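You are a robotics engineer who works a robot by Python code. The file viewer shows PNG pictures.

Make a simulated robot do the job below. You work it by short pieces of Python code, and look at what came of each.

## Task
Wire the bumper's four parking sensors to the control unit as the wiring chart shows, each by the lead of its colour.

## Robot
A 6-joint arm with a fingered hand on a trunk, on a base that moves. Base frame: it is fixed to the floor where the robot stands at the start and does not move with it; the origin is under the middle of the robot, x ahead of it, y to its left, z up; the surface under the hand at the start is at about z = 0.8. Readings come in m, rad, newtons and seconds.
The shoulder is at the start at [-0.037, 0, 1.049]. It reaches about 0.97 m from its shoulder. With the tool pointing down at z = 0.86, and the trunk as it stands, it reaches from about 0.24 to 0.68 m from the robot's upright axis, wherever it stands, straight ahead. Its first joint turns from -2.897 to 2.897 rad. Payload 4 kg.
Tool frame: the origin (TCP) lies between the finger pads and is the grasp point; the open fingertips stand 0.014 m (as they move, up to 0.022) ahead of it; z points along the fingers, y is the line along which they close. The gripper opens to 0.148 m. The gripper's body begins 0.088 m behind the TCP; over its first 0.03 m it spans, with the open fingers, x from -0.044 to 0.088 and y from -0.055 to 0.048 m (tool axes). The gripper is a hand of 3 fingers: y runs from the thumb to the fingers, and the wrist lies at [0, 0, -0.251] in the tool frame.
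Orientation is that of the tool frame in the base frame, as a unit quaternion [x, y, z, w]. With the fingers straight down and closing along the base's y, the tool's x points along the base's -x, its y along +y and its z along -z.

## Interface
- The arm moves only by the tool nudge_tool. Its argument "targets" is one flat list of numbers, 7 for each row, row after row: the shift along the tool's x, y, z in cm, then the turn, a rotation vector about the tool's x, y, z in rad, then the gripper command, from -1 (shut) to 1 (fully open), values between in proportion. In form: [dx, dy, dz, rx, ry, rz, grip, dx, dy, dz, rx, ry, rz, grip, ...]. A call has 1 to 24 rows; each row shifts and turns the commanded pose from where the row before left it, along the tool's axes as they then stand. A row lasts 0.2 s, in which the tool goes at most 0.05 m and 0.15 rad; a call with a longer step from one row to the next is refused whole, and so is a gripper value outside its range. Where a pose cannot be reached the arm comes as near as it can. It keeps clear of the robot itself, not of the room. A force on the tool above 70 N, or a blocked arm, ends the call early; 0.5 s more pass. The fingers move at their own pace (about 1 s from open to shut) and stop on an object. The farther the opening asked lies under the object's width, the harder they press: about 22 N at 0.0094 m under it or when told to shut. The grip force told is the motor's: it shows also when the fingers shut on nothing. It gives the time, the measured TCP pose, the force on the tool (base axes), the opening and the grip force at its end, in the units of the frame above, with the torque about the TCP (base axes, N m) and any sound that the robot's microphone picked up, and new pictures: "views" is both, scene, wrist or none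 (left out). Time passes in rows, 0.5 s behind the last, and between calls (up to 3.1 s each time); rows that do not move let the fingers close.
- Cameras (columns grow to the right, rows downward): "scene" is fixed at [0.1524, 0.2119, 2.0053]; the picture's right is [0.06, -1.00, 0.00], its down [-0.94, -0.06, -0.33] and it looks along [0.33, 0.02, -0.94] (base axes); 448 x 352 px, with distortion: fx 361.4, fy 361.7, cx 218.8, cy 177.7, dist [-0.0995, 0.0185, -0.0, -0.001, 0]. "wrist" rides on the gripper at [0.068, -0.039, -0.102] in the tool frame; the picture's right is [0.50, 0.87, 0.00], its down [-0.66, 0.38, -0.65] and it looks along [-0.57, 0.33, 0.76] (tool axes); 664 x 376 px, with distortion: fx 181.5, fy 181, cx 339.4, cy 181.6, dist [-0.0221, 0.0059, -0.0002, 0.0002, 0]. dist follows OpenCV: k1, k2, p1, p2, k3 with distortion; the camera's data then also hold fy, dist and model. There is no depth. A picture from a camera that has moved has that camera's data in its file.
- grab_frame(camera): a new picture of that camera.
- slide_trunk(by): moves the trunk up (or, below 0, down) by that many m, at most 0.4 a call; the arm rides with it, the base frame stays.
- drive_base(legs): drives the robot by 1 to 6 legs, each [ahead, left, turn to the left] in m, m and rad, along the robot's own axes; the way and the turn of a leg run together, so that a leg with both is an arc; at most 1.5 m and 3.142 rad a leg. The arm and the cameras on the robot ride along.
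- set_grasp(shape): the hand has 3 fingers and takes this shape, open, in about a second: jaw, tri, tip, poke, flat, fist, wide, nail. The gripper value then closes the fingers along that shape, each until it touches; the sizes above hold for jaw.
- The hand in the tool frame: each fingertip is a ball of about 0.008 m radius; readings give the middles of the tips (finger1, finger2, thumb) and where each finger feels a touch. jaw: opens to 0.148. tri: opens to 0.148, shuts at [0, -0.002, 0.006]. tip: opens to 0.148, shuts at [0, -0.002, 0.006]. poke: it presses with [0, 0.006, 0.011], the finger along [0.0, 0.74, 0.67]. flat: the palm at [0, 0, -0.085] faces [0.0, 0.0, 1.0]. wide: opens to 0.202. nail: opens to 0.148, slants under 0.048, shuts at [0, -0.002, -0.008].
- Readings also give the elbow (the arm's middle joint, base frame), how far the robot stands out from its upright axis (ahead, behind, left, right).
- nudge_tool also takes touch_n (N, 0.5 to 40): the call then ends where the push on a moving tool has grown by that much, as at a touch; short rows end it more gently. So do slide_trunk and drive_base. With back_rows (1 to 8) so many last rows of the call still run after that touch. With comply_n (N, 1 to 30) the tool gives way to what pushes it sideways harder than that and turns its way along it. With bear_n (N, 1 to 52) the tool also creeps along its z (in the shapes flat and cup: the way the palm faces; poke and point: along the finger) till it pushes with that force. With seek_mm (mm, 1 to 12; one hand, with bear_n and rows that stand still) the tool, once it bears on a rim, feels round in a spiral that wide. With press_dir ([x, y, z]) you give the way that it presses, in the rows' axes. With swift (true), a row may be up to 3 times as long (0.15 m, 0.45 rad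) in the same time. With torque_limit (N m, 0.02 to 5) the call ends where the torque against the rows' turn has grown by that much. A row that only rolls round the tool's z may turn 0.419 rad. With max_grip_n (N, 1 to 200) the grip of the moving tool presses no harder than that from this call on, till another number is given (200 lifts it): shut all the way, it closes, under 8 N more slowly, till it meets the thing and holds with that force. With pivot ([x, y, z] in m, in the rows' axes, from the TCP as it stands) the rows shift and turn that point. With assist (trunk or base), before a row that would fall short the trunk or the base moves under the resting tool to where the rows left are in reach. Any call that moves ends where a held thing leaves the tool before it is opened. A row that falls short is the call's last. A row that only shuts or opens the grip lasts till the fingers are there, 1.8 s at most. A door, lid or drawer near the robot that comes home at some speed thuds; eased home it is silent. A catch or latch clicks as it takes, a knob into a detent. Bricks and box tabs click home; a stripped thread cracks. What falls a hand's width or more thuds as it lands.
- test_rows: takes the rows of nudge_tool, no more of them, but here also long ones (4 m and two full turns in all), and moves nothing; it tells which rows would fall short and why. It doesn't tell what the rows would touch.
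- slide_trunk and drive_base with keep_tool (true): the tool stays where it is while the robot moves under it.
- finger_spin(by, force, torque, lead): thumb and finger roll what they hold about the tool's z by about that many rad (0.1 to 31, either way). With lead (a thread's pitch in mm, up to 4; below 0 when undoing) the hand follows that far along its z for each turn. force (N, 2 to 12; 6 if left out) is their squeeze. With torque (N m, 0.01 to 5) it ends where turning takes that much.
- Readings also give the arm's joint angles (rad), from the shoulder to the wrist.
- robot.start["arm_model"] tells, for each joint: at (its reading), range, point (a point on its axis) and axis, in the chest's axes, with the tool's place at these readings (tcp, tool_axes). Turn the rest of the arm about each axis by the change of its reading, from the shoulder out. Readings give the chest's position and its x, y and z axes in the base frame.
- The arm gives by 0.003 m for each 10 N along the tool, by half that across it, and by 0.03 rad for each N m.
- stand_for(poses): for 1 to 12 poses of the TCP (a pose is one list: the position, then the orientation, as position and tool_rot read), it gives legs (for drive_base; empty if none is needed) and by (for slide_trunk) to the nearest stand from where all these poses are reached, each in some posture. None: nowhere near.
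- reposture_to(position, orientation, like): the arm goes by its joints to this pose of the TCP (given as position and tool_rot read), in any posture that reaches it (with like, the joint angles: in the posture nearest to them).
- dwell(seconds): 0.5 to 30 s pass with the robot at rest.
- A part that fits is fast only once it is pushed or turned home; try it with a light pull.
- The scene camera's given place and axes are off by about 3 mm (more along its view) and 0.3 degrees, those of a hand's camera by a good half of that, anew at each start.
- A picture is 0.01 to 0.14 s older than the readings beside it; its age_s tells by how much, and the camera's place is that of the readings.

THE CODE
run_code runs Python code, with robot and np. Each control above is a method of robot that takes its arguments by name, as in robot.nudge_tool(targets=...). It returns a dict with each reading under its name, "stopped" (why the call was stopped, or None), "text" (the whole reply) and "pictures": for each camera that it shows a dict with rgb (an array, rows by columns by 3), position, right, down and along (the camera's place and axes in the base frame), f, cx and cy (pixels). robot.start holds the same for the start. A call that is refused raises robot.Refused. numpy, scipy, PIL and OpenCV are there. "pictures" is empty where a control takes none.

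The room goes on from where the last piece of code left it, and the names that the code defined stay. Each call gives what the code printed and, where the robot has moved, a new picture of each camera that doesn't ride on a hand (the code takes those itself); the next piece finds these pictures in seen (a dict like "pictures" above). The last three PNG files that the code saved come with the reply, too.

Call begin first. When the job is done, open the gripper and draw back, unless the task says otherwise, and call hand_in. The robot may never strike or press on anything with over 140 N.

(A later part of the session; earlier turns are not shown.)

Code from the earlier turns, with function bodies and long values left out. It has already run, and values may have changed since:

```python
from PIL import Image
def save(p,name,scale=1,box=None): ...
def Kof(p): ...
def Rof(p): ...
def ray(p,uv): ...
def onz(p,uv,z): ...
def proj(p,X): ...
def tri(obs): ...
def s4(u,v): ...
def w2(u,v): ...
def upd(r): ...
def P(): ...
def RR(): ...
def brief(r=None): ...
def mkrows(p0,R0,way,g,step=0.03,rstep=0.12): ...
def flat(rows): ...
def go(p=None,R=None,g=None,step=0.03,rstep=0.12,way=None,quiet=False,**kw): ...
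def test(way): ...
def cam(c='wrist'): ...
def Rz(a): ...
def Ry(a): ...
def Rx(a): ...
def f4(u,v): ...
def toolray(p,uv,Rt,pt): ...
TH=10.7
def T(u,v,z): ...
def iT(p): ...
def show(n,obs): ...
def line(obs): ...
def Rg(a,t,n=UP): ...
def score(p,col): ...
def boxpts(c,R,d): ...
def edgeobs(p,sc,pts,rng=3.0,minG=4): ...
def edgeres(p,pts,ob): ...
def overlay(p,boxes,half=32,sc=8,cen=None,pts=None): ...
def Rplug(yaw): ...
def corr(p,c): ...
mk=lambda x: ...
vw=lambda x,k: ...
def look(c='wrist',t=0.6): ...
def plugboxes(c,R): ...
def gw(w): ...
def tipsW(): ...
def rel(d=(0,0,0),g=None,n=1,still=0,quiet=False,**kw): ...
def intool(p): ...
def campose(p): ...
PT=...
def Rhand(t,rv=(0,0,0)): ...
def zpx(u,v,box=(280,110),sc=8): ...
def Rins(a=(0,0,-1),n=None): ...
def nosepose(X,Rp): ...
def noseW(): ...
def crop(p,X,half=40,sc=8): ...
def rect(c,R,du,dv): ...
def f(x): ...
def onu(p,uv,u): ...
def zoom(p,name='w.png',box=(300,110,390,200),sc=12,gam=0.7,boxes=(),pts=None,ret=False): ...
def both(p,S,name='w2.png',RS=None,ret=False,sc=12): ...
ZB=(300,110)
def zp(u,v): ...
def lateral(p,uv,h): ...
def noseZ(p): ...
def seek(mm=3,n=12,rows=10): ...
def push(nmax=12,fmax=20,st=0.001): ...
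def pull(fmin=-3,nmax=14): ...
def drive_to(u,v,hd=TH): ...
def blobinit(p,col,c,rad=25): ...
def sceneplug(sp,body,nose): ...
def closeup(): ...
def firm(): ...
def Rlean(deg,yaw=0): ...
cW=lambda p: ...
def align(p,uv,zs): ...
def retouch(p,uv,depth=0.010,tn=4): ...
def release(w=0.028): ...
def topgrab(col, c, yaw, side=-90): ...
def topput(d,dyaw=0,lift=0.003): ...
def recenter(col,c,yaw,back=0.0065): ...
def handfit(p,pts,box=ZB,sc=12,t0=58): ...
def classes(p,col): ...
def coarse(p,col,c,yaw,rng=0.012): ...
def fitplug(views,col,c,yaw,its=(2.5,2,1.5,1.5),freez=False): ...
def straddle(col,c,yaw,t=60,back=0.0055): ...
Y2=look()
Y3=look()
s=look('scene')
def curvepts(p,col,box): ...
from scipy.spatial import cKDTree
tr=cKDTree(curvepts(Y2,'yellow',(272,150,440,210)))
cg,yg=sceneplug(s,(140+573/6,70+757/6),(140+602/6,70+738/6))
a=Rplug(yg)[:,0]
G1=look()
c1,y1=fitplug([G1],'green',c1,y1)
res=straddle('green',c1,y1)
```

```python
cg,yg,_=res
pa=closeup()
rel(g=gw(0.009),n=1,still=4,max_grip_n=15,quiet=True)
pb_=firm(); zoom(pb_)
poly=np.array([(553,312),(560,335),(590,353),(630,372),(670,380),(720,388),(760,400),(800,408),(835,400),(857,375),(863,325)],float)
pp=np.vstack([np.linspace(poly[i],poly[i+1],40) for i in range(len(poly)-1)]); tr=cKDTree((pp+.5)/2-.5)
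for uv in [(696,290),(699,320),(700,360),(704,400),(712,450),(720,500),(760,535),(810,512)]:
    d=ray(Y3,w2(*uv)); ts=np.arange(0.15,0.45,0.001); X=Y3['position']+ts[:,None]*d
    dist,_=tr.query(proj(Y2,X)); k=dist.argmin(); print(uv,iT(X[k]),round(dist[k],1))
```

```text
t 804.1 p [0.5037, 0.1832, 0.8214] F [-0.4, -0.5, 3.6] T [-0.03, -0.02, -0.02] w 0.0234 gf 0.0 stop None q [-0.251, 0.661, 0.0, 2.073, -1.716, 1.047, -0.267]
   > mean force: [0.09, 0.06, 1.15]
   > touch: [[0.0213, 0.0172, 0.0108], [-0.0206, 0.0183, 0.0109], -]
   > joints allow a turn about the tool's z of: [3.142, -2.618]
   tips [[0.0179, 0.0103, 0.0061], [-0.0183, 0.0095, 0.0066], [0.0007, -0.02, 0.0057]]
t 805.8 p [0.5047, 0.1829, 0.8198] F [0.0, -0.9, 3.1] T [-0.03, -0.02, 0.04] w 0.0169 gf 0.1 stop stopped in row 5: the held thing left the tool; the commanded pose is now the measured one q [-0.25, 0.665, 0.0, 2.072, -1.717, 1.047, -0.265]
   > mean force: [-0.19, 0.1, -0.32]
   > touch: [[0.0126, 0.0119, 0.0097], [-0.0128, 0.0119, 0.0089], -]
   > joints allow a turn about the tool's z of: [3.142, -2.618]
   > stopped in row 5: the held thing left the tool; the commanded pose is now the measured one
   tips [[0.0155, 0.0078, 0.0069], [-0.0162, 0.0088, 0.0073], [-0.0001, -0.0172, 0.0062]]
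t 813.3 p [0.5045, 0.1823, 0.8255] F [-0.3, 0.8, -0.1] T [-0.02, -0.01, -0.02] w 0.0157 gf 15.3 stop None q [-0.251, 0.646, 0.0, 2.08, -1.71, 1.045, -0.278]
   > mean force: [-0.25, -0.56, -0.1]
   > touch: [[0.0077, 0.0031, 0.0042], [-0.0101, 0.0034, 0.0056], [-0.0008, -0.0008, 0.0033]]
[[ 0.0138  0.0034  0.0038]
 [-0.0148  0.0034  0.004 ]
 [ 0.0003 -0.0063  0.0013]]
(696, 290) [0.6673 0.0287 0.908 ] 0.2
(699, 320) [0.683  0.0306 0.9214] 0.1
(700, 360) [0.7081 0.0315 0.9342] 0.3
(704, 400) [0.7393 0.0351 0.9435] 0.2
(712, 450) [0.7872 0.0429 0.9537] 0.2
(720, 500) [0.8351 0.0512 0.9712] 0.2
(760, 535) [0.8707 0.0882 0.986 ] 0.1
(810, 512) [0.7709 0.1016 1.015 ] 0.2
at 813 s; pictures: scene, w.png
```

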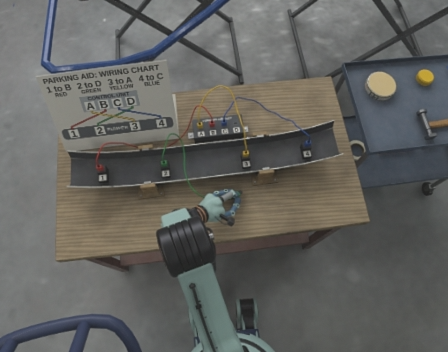

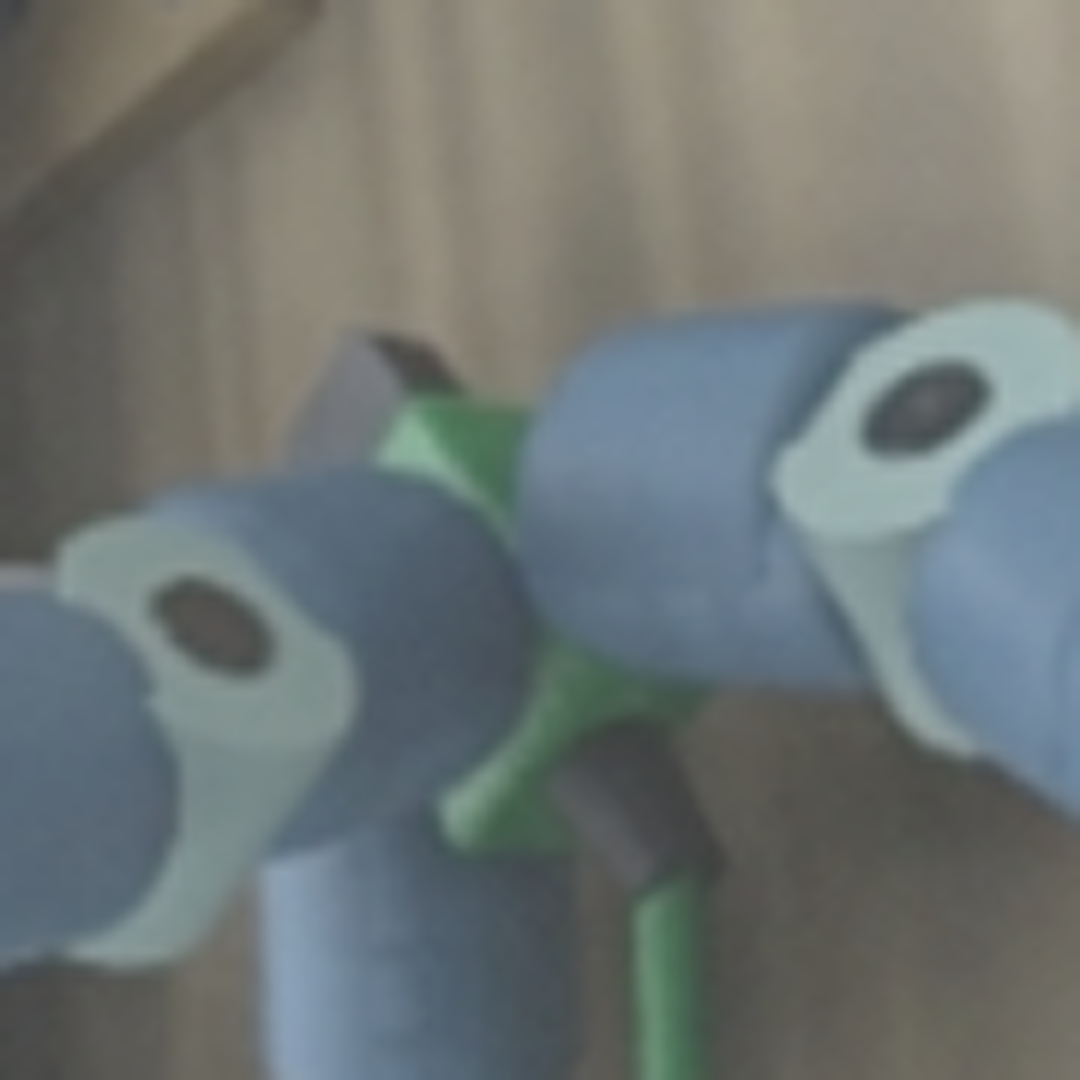

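```python
HC,HRm=handfit(pb_,{'rtf':(455,855),'rtn':(590,665),'rbn':(722,680),'ftn':(412,395),'ntn':(355,328),'nbn':(428,340),'boot':(677,888)})
a=Rplug(yg)[:,0]
w=[(T(0.52,0.10,0.90),Rg(a,35)),(T(0.55,0.13,1.0),Rlean(5,55)),(T(0.63,0.12,1.02),Rlean(20,15)),nosepose(T(0.72,0.10,0.965),Rins())]
SD=T(0.7877,0.0463,0.8575)
print(test(w+[nosepose(SD+[0,0,-0.012],Rins())]))
go(way=w,step=0.015,rstep=0.1)
pA=look()
go(way=[nosepose(T(0.775,0.085,0.935),Rins())],step=0.008,touch_n=4)
pB=look(); save(pA,'w.png',2); save(pB,'w2.png',2)
```

```text
center [-0.3411  0.8332  9.373 ] t 59.55749791418984 roll,yaw deg [-0.9548  0.9831] res [-0.7  1.2  0.5 -0.5  1.1 -0.6  0.3 -0.1  0.5 -0.2 -0.7 -0.2 -0.4  0.1
 -0.3 -0.6  0.6  0.4]
pinch in plug [-6.   0.3  0.6] thumb [-3.4 -0.8 10.2]
every row is in reach
fingertips at the last pose, as now bent (base frame): [[0.762, 0.207, 0.875], [0.768, 0.178, 0.874], [0.756, 0.191, 0.873]]
t 821.3 p [0.684, 0.2341, 0.9961] F [0.9, 0.0, 0.2] T [0.01, -0.04, 0.0] w 0.0146 gf 15.3 stop None q [0.126, 0.447, 0.0, 1.401, 0.162, 0.59, -0.218]
   > touch: [[0.0087, 0.0031, 0.0039], [-0.0103, 0.0016, 0.0046], [0.0001, -0.002, 0.0039]]
   > joints allow a turn about the tool's z of: [3.142, -2.793]
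   err mm [0.5 2.9 0.9] deg [-0.24 -0.21  0.29]
t 825.0 p [0.7404, 0.2258, 0.9653] F [-0.3, -0.4, -0.1] T [0.01, 0.04, 0.04] w 0.0149 gf 15.6 stop None q [0.143, 0.641, 0.0, 1.138, 0.166, 0.67, -0.216]
   > touch: [[0.0074, 0.0028, 0.0042], [-0.0098, 0.0033, 0.0049], [-0.0005, -0.0012, 0.0045]]
   > joints allow a turn about the tool's z of: [3.142, -2.793]
   err mm [ 0.1 -0.9  0.1] deg [ 0.19  0.34 -0.25]
at 826 s; pictures: scene, w.png, w2.png
```

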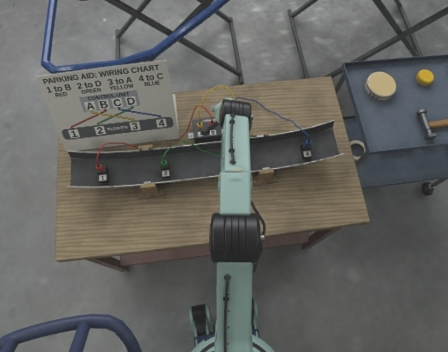

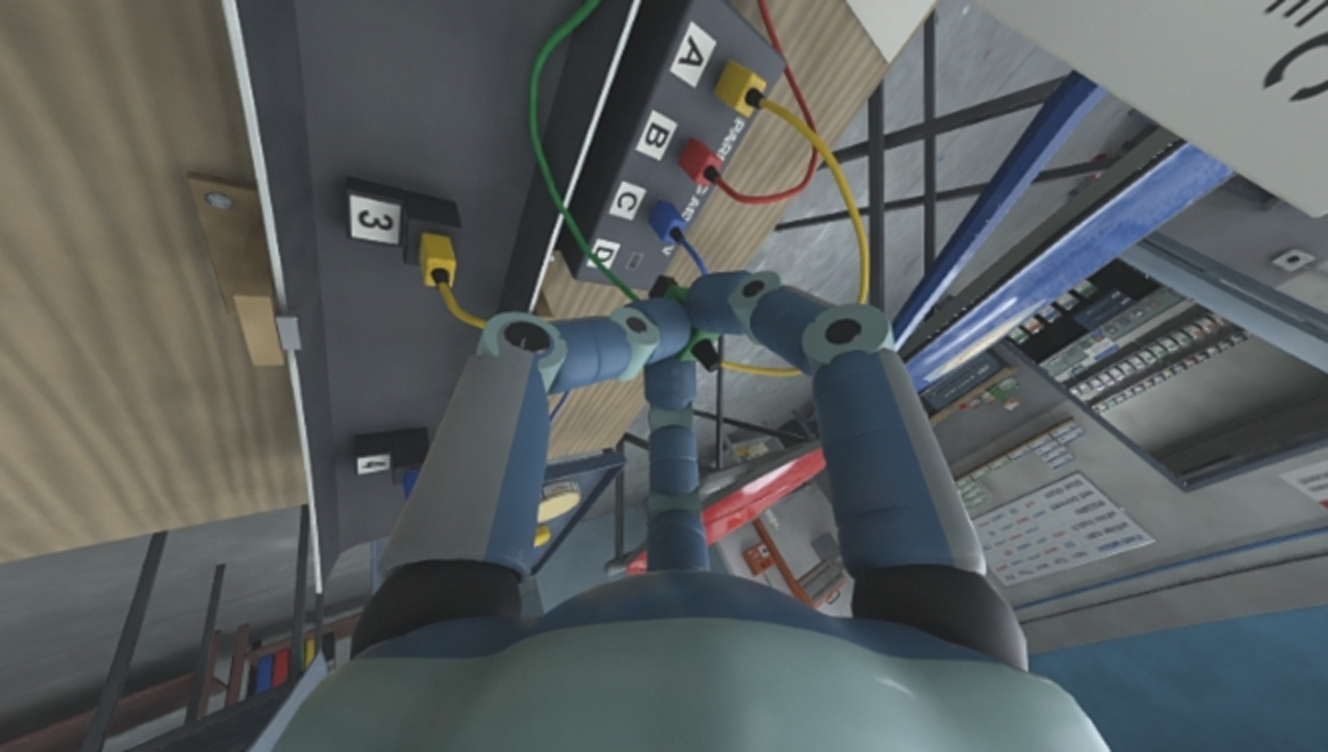

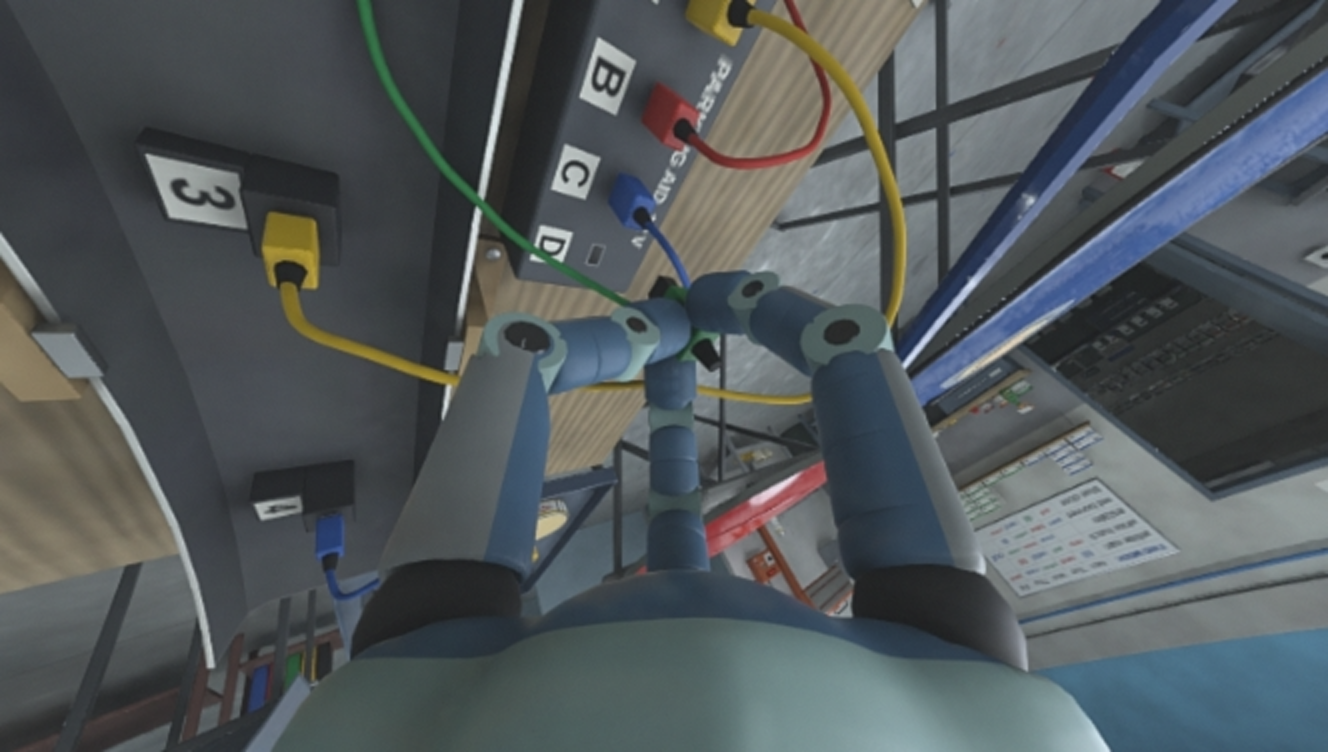

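```python
p=look('wrist')
save(p,'a.png',2)
zoom(p)
s=look('scene')
save(s,'s.png',3)
print(iT(noseW()), iT(P()))
import inspect
```

```text
[0.7747 0.0841 0.935 ] [0.7695 0.0844 0.9652]
at 827 s; pictures: scene, a.png, w.png, s.png
```

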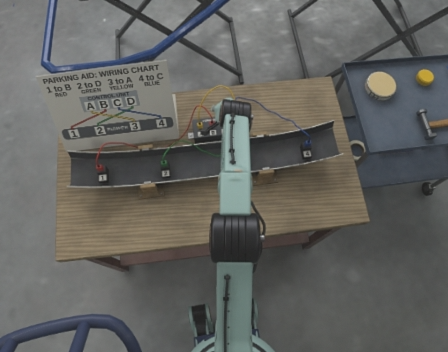

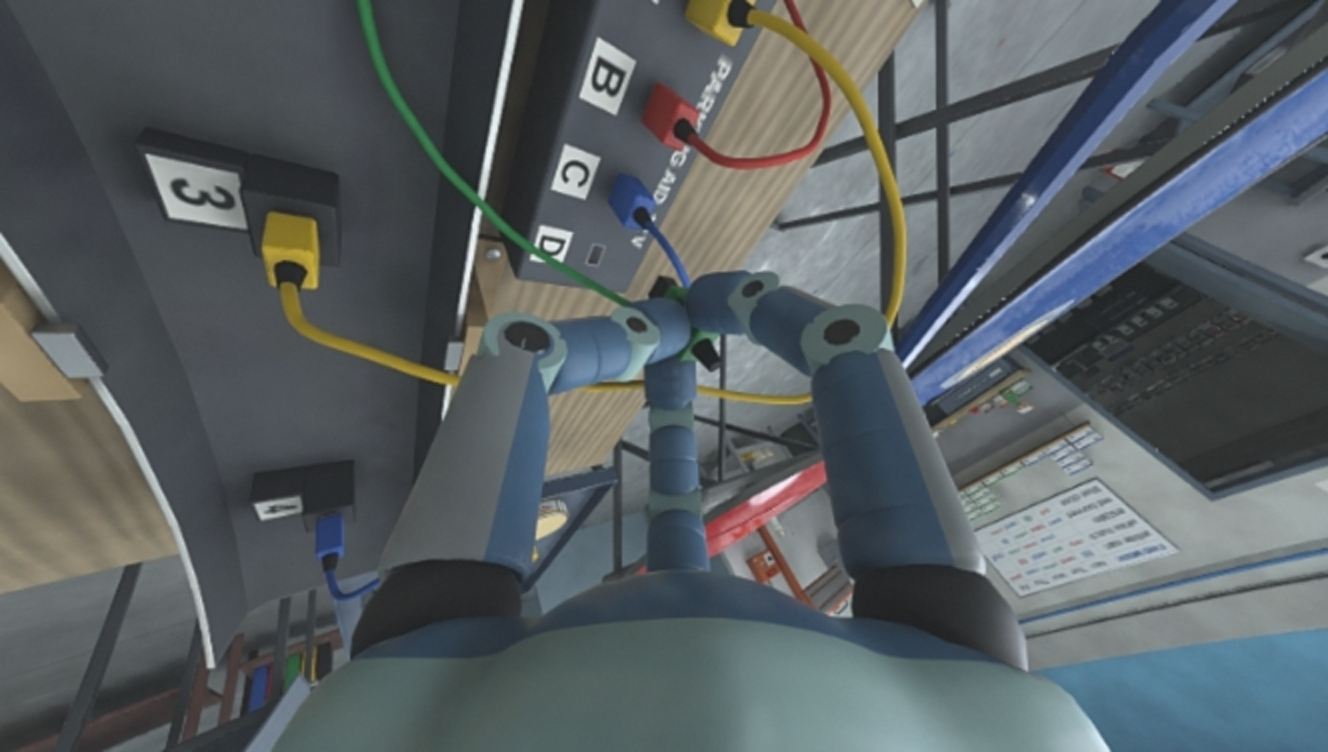

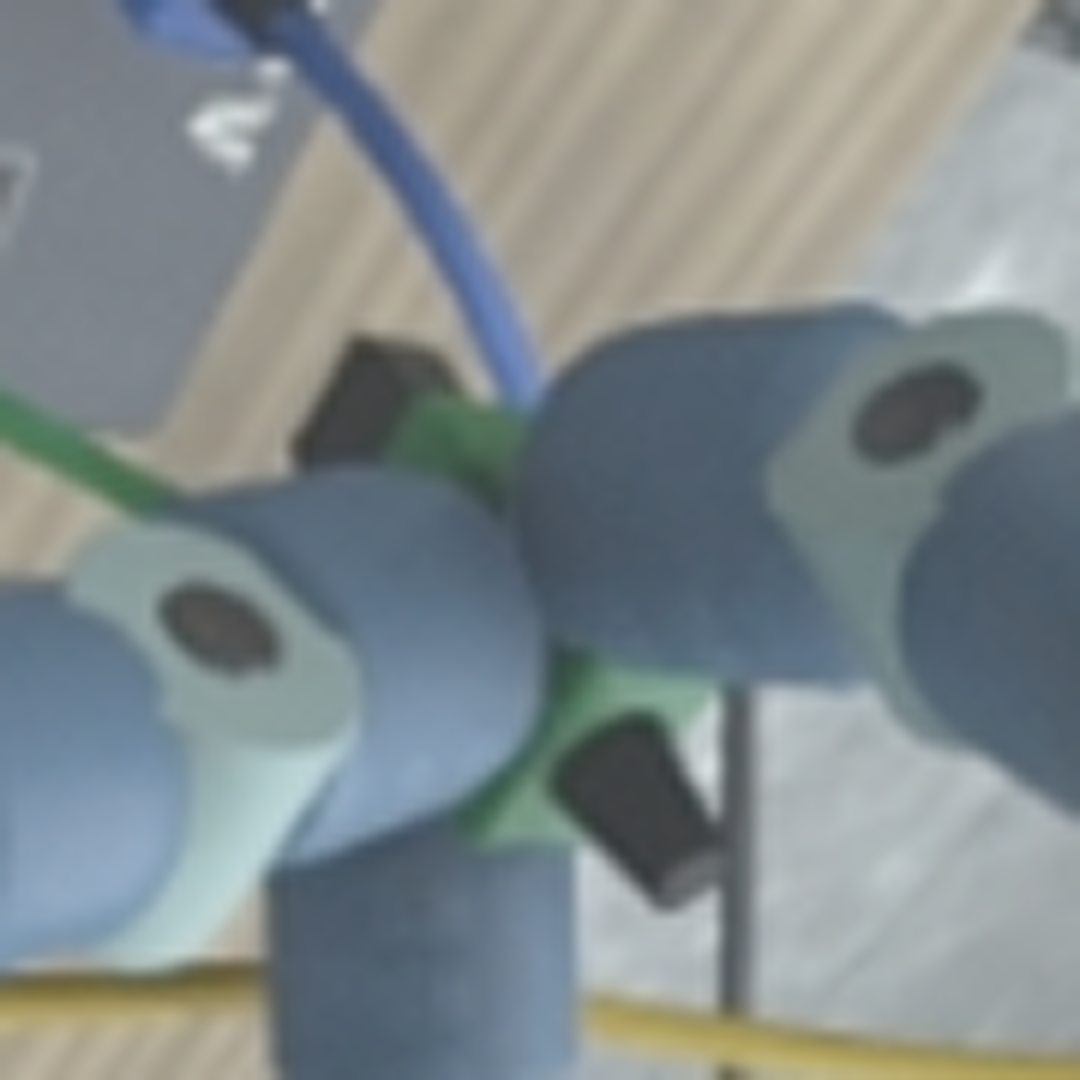

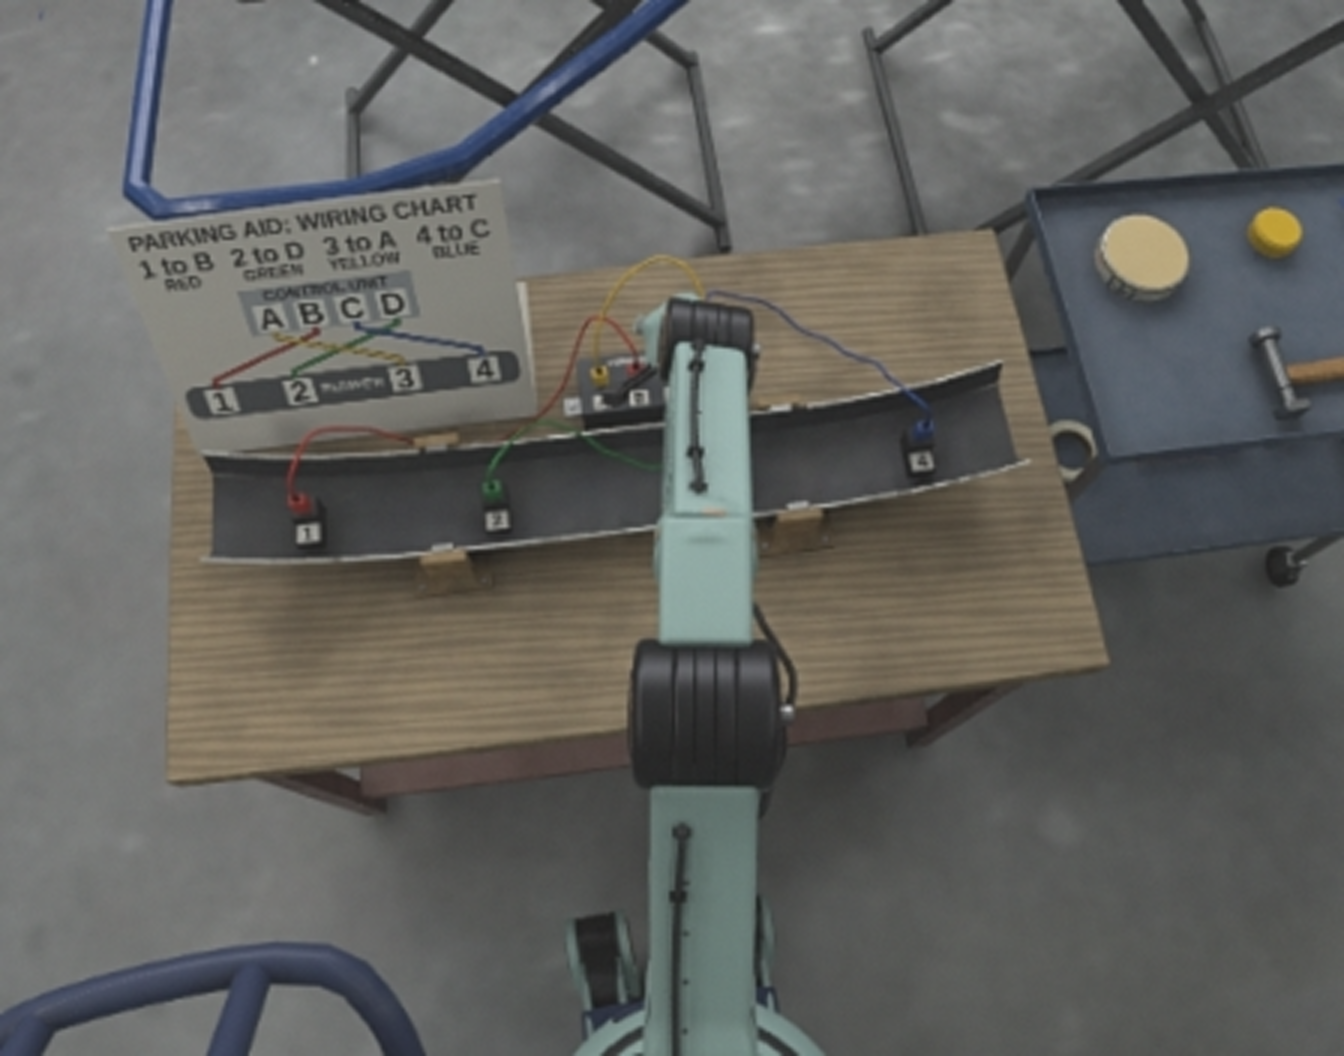

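```python
pa=p
w=[nosepose(T(0.787,0.066,0.93),Rins()),nosepose(T(0.787,0.064,0.905),Rins())]
go(way=w,step=0.005,touch_n=5)
p=look('wrist'); save(p,'a.png',2); pb=p
save(p,'b.png',6,(240,70,420,220))
print(iT(noseW())); brief()
```

```text
t 829.5 p [0.7552, 0.2073, 0.936] F [-0.2, 0.5, 1.0] T [0.02, 0.01, -0.03] w 0.0132 gf 14.6 stop None q [0.171, 0.714, 0.0, 1.093, 0.202, 0.641, -0.271]
   > touch: [[0.0077, 0.0022, 0.005], [-0.0106, 0.003, 0.0043], [-0.0002, -0.0002, 0.0036]]
   > joints allow a turn about the tool's z of: [3.142, -2.618]
   err mm [-0.8 -1.   0.8] deg [ 0.11 -0.1  -0.11]
[0.7862 0.0635 0.906 ]
t 830.2 p [0.7553, 0.2076, 0.9362] F [0.3, 0.2, -0.1] T [0.04, 0.02, 0.01] w 0.0132 gf 15.5 stop None q [0.171, 0.714, 0.0, 1.093, 0.202, 0.641, -0.269]
   > mean force: [0.09, 0.31, -0.16]
   > touch: [[0.0082, 0.0026, 0.0053], [-0.01, 0.0034, 0.005], [0.0001, -0.0013, 0.0048]]
at 830 s; pictures: scene, a.png, b.png
```

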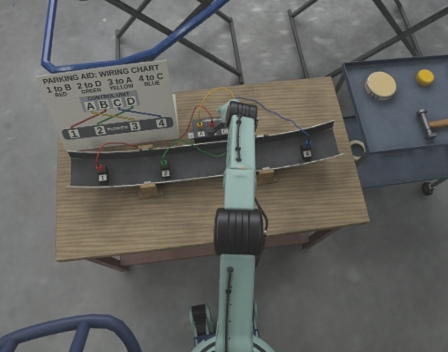

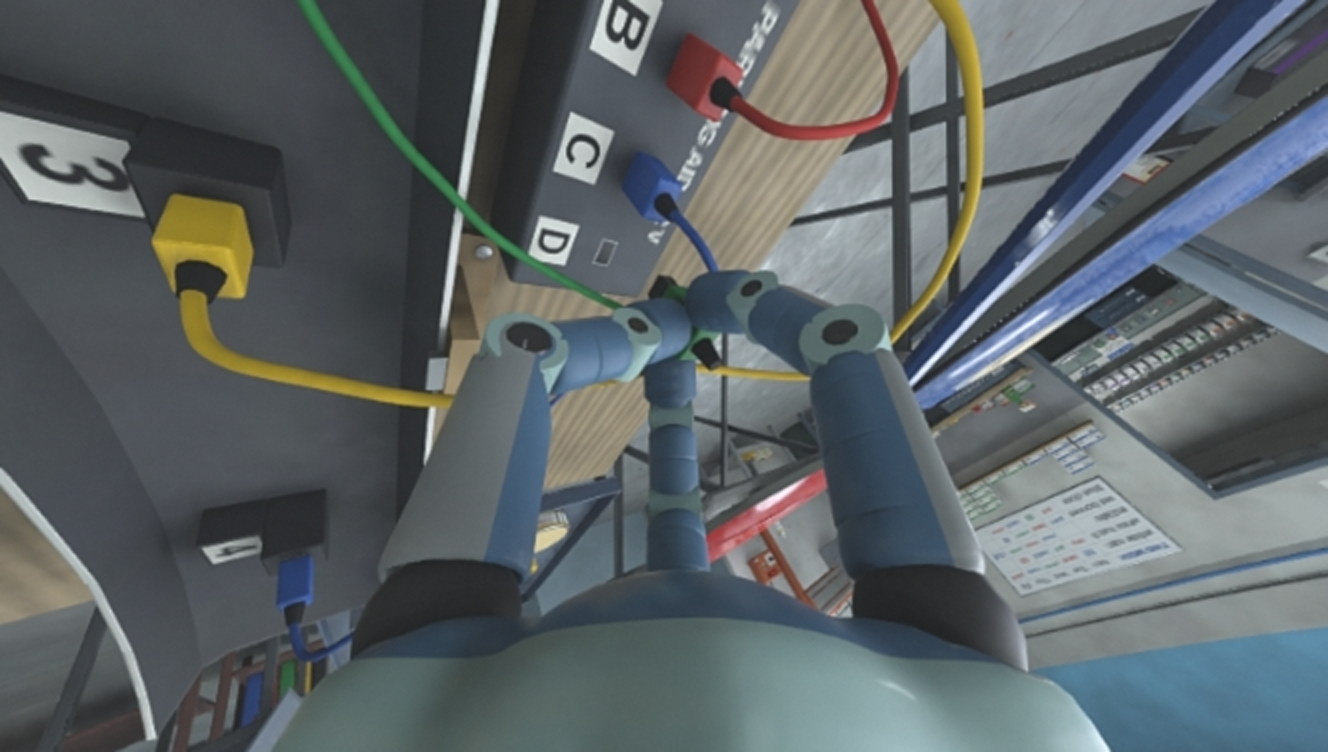

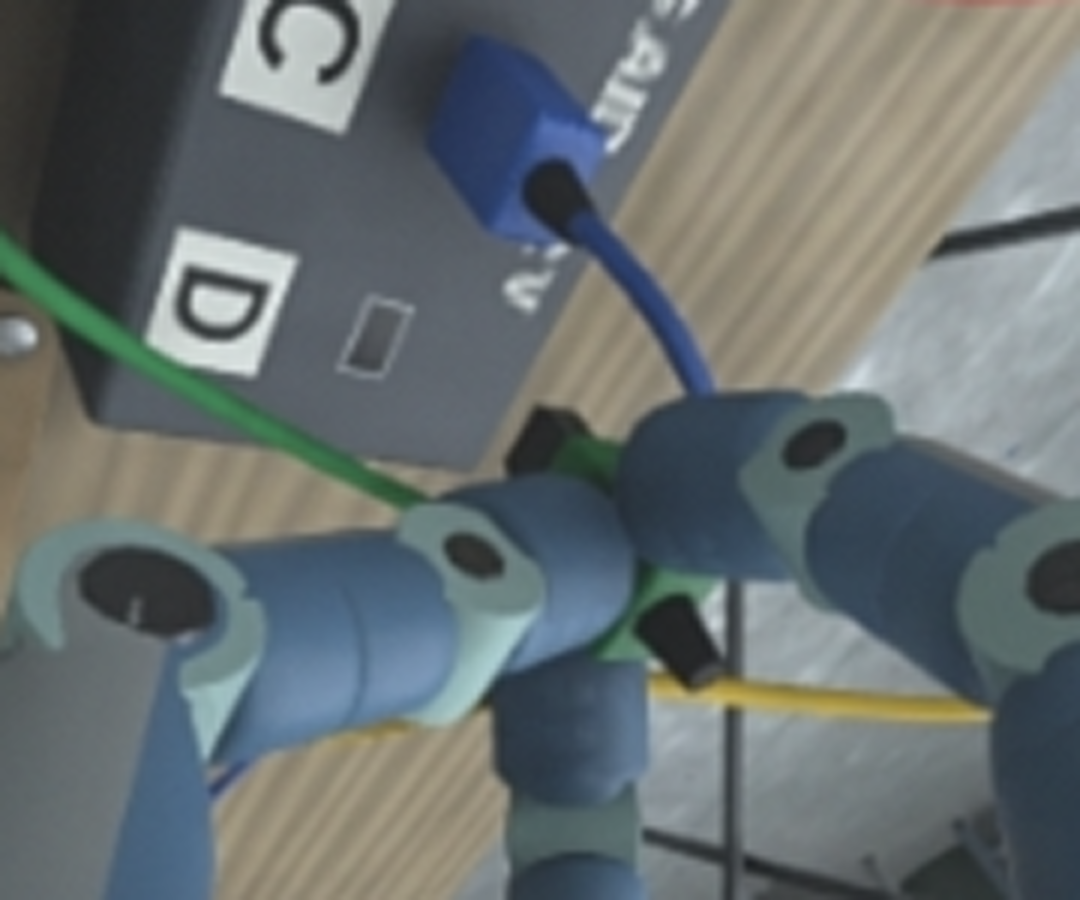

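```python
w=[nosepose(T(0.7877,0.056,0.895),Rins()),nosepose(T(0.7877,0.0463,0.885),Rins()),nosepose(SD+[0,0,0.014],Rins())]
go(way=w,step=0.004,touch_n=5)
p7=look('wrist'); save(p7,'a.png',2); zoom(p7)
print(iT(noseW())); brief(); print(ZB)
```

```text
t 833.0 p [0.7606, 0.1919, 0.9007] F [-0.8, 0.2, -0.6] T [0.0, -0.02, 0.0] w 0.0127 gf 14.8 stop None q [0.195, 0.771, 0.0, 1.086, 0.241, 0.595, -0.333]
   > touch: [[0.0081, 0.0019, 0.0048], [-0.0084, 0.0028, 0.0058], [-0.0005, 0.0003, 0.0046]]
   > joints allow a turn about the tool's z of: [3.316, -2.618]
   err mm [ 0.6  0.9 -1. ] deg [-0.05 -0.19  0.17]
[0.7885 0.0471 0.8706]
t 833.7 p [0.7605, 0.192, 0.9008] F [0.0, 0.6, -0.7] T [0.02, -0.02, -0.02] w 0.0127 gf 15.3 stop None q [0.195, 0.77, 0.0, 1.086, 0.239, 0.597, -0.333]
   > mean force: [0.11, 0.05, -0.3]
   > touch: [[0.0081, 0.0017, 0.0047], [-0.0097, 0.0028, 0.0049], [-0.0006, -0.0001, 0.0048]]
(300, 110)
at 834 s; pictures: scene, a.png, w.png
```

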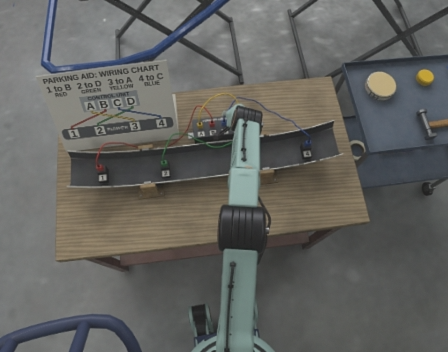

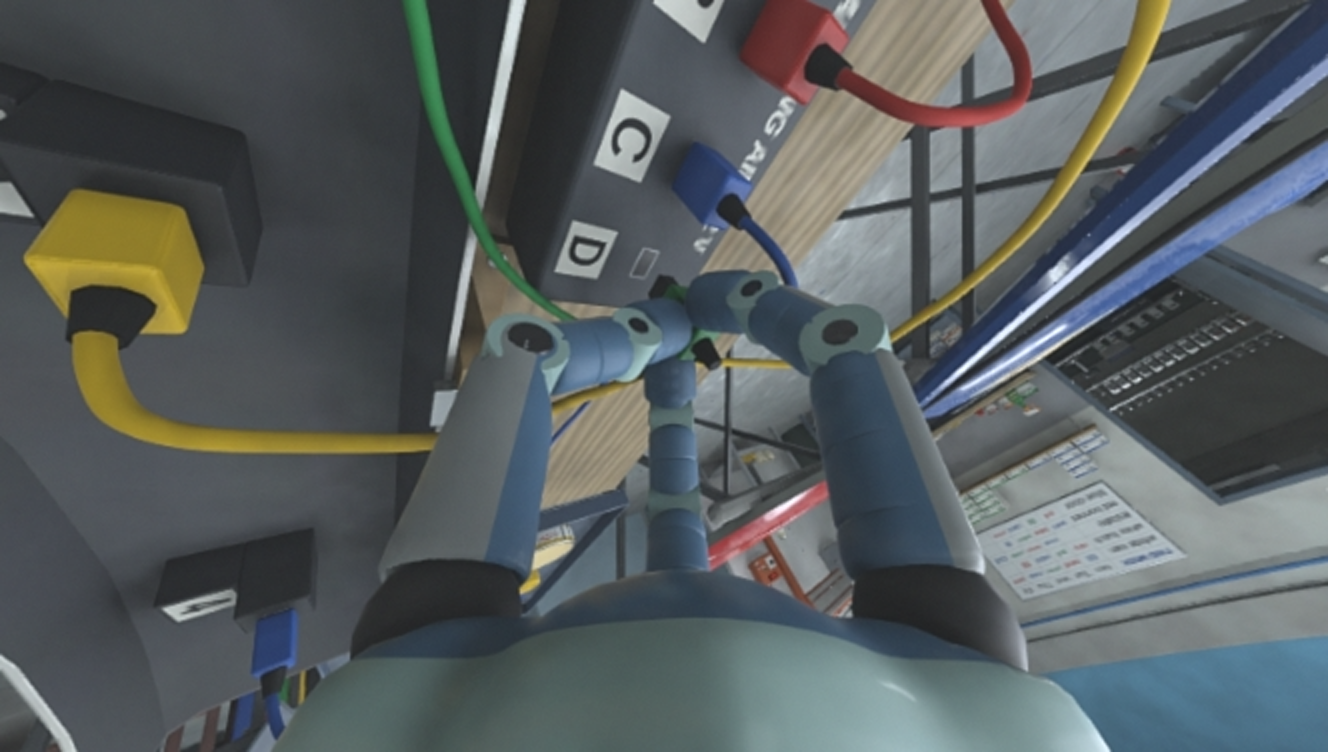

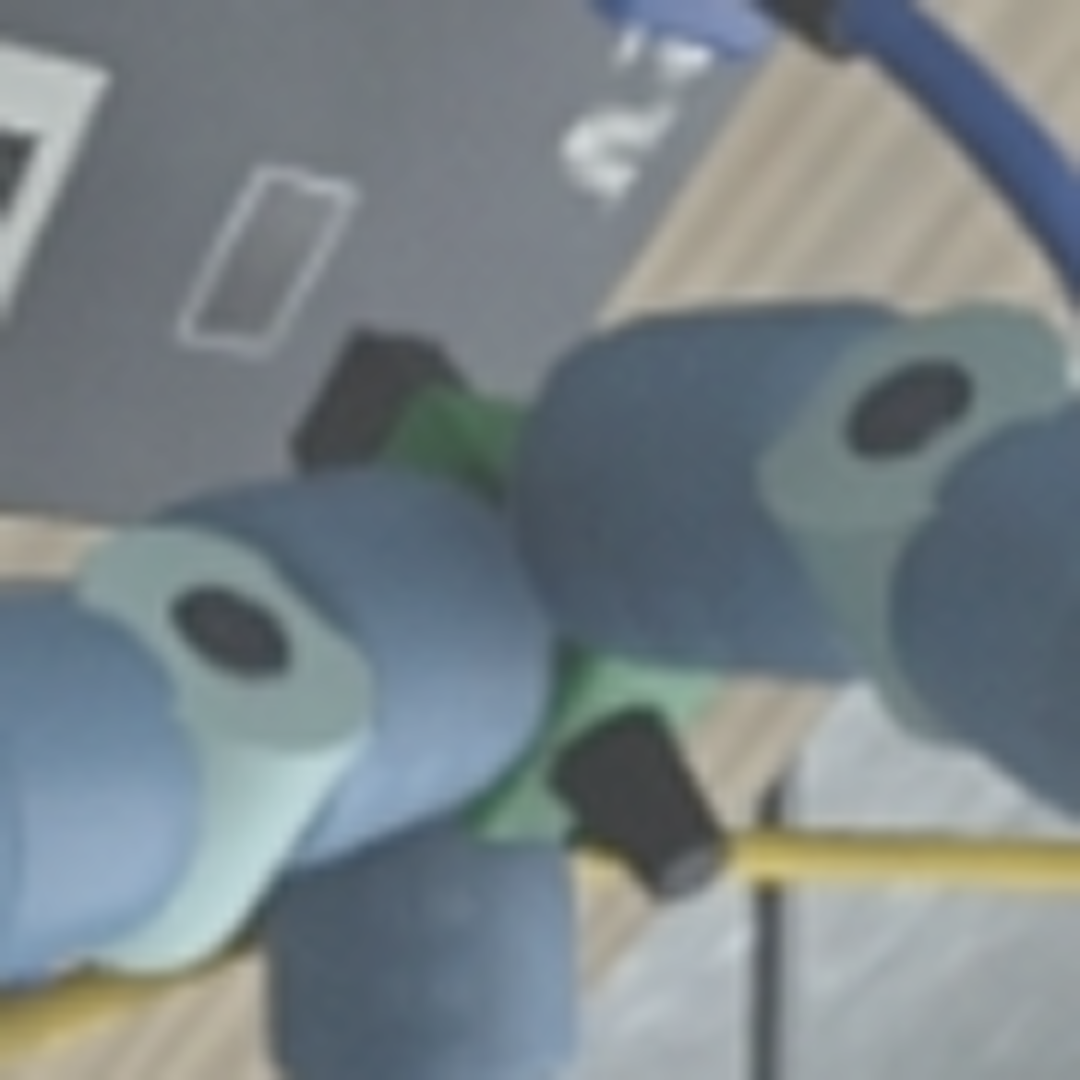

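```python
q=intool(p7)
for k,X in PT.items():
    uv=proj(q,(HC+np.array(X)@HRm.T)[None])[0]
    print(k,np.round(np.array(X)*1000,1),np.round((uv-np.array(ZB)+0.5)*12))
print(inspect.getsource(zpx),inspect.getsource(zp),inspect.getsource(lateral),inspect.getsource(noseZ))
print(noseZ(p7))
```

```text
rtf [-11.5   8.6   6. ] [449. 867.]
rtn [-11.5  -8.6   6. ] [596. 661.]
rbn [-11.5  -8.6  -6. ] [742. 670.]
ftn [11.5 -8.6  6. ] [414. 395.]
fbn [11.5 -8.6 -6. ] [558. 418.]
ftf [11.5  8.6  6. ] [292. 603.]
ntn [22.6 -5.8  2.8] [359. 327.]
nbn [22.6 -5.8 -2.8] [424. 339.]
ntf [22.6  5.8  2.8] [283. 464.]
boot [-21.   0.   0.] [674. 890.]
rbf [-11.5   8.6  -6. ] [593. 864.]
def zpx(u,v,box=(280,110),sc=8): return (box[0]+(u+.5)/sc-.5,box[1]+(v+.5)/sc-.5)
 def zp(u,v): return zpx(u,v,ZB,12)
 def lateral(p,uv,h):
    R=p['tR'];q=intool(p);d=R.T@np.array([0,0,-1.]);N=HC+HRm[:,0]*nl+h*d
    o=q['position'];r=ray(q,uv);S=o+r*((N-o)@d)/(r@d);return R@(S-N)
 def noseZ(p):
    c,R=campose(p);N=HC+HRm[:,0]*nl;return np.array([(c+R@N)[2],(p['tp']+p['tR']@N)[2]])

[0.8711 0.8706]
at 834 s; pictures: none, as the robot has not moved
```

```python
HC,HRm=handfit(p7,{'rtn':(598,660),'rbn':(732,675),'ftn':(418,394),'ntn':(357,326),'nbn':(430,337),'boot':(688,880)})
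p9=align(p7,(268,260),0.8575)
```

```text
center [-0.3571  1.2035  9.8811] t 58.84495185454976 roll,yaw deg [-0.7858  0.9723] res [ 0.5 -0.1  0.8 -0.5  0.  -0.1  0.6 -0.1 -0.7 -0.  -0.8  0.6 -0.1 -0.5
  0.6  0.2]
pinch in plug [-4.8  0.4  1.2] thumb [-3.6 -0.9  9.3]
h 0.013110499096835482 lateral [-1.4319  1.5159 -0.    ] turn [-0.5313  0.055   0.0412]
t 838.4 p [0.7579, 0.1923, 0.8864] F [0.4, -1.8, 0.6] T [-0.02, -0.04, -0.04] w 0.0122 gf 15.4 stop None q [0.19, 0.777, 0.0, 1.124, 0.253, 0.543, -0.347]
   > mean force: [-0.09, -1.05, 0.51]
   > touch: [[0.0079, 0.0018, 0.005], [-0.0098, 0.003, 0.005], [0.0002, 0.0003, 0.0039]]
[0.8558 0.856 ]
at 838 s; pictures: scene, w.png
```

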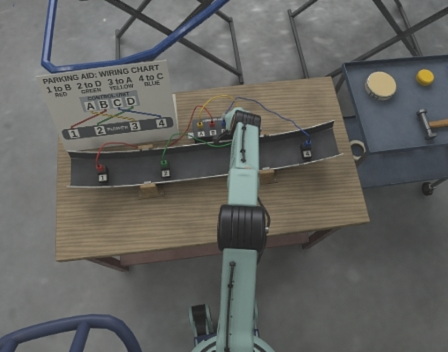

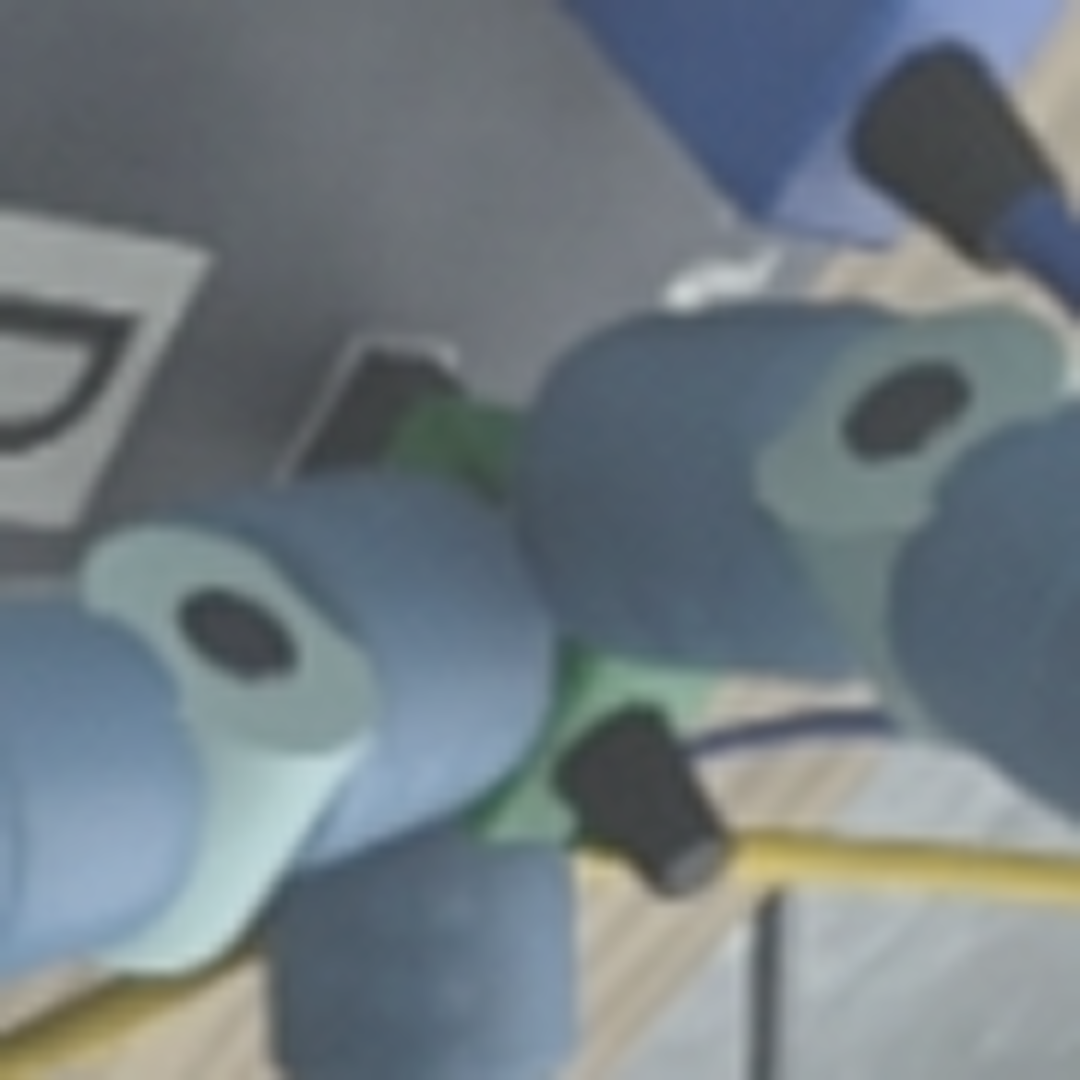

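```python
push(26,14)
p=look(); zoom(p); save(p,'a.png',2); print(noseZ(p))
```

```text
[786.3  47.5 855.7] [-0.32 -1.43  1.85] [-0.02, 0.0, -0.02] [[13.4, 1.6, 5.4], [-14.7, 3.7, 4.9], [0.3, -5.0, 0.8]] None []
[786.3  47.8 855.3] [-0.26 -1.68  2.99] [-0.05, 0.0, -0.02] [[13.4, 1.6, 5.4], [-14.7, 3.7, 4.9], [0.3, -5.0, 0.8]] None []
[787.   48.3 855.2] [-0.42 -2.02  4.43] [-0.02, -0.01, -0.07] [[13.4, 1.6, 5.4], [-14.7, 3.7, 4.9], [0.3, -5.0, 0.8]] None []
[786.6  48.  853.2] [-0.43 -1.9   4.23] [-0.08, -0.04, -0.03] [[13.4, 1.6, 5.4], [-14.7, 3.7, 4.9], [0.3, -5.0, 0.8]] None []
[786.6  48.1 853.2] [-0.48 -1.87  3.95] [-0.06, -0.05, -0.02] [[13.4, 1.6, 5.4], [-14.7, 3.7, 4.9], [0.3, -5.0, 0.8]] None []
[786.3  47.7 852.7] [-0.9  -1.18  5.27] [-0.06, -0.02, -0.02] [[13.4, 1.6, 5.4], [-14.0, 3.0, 4.0], [0.3, -5.0, 0.8]] None []
[787.4  48.2 852.7] [-0.87 -1.66  7.15] [-0.05, -0.02, 0.0] [[13.4, 1.6, 5.4], [-14.0, 3.0, 4.0], [0.5, -4.4, 1.6]] None []
[787.5  47.8 852.3] [-1.39 -0.33  7.49] [-0.03, -0.09, -0.05] [[13.4, 1.6, 5.4], [-14.0, 3.0, 4.0], [0.5, -4.4, 1.6]] None []
[786.8  47.3 850.4] [-1.22 -1.28  8.65] [-0.06, -0.03, -0.01] [[13.4, 1.6, 5.4], [-14.0, 3.0, 4.0], [0.5, -4.4, 1.6]] None []
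[786.3  47.1 850.2] [-0.99 -0.67  8.92] [-0.07, -0.08, -0.03] [[12.9, 2.6, 5.1], [-14.0, 3.0, 4.0], [0.5, -4.4, 1.6]] None []
[786.4  48.1 850. ] [-1.51 -1.14 10.43] [-0.04, -0.06, 0.02] [[12.9, 2.6, 5.1], [-14.0, 4.1, 5.9], [0.5, -4.4, 1.6]] None []
[786.1  48.3 849.9] [-0.79 -1.59 10.46] [-0.06, -0.04, -0.04] [[12.9, 2.6, 5.1], [-14.0, 4.1, 5.9], [0.5, -4.4, 1.6]] None []
[786.3  47.6 849.1] [-2.   -0.42 11.53] [-0.03, -0.12, 0.0] [[12.9, 2.6, 5.1], [-14.0, 4.1, 5.9], [0.5, -4.4, 1.6]] None []
[785.6  47.5 846. ] [-1.45 -1.61  9.53] [-0.05, -0.07, 0.0] [[12.9, 2.6, 5.1], [-14.0, 4.1, 5.9], [0.5, -4.4, 1.6]] None ['heard: snap']
[0.8472 0.8459]
at 852 s; pictures: scene, w.png, a.png
```

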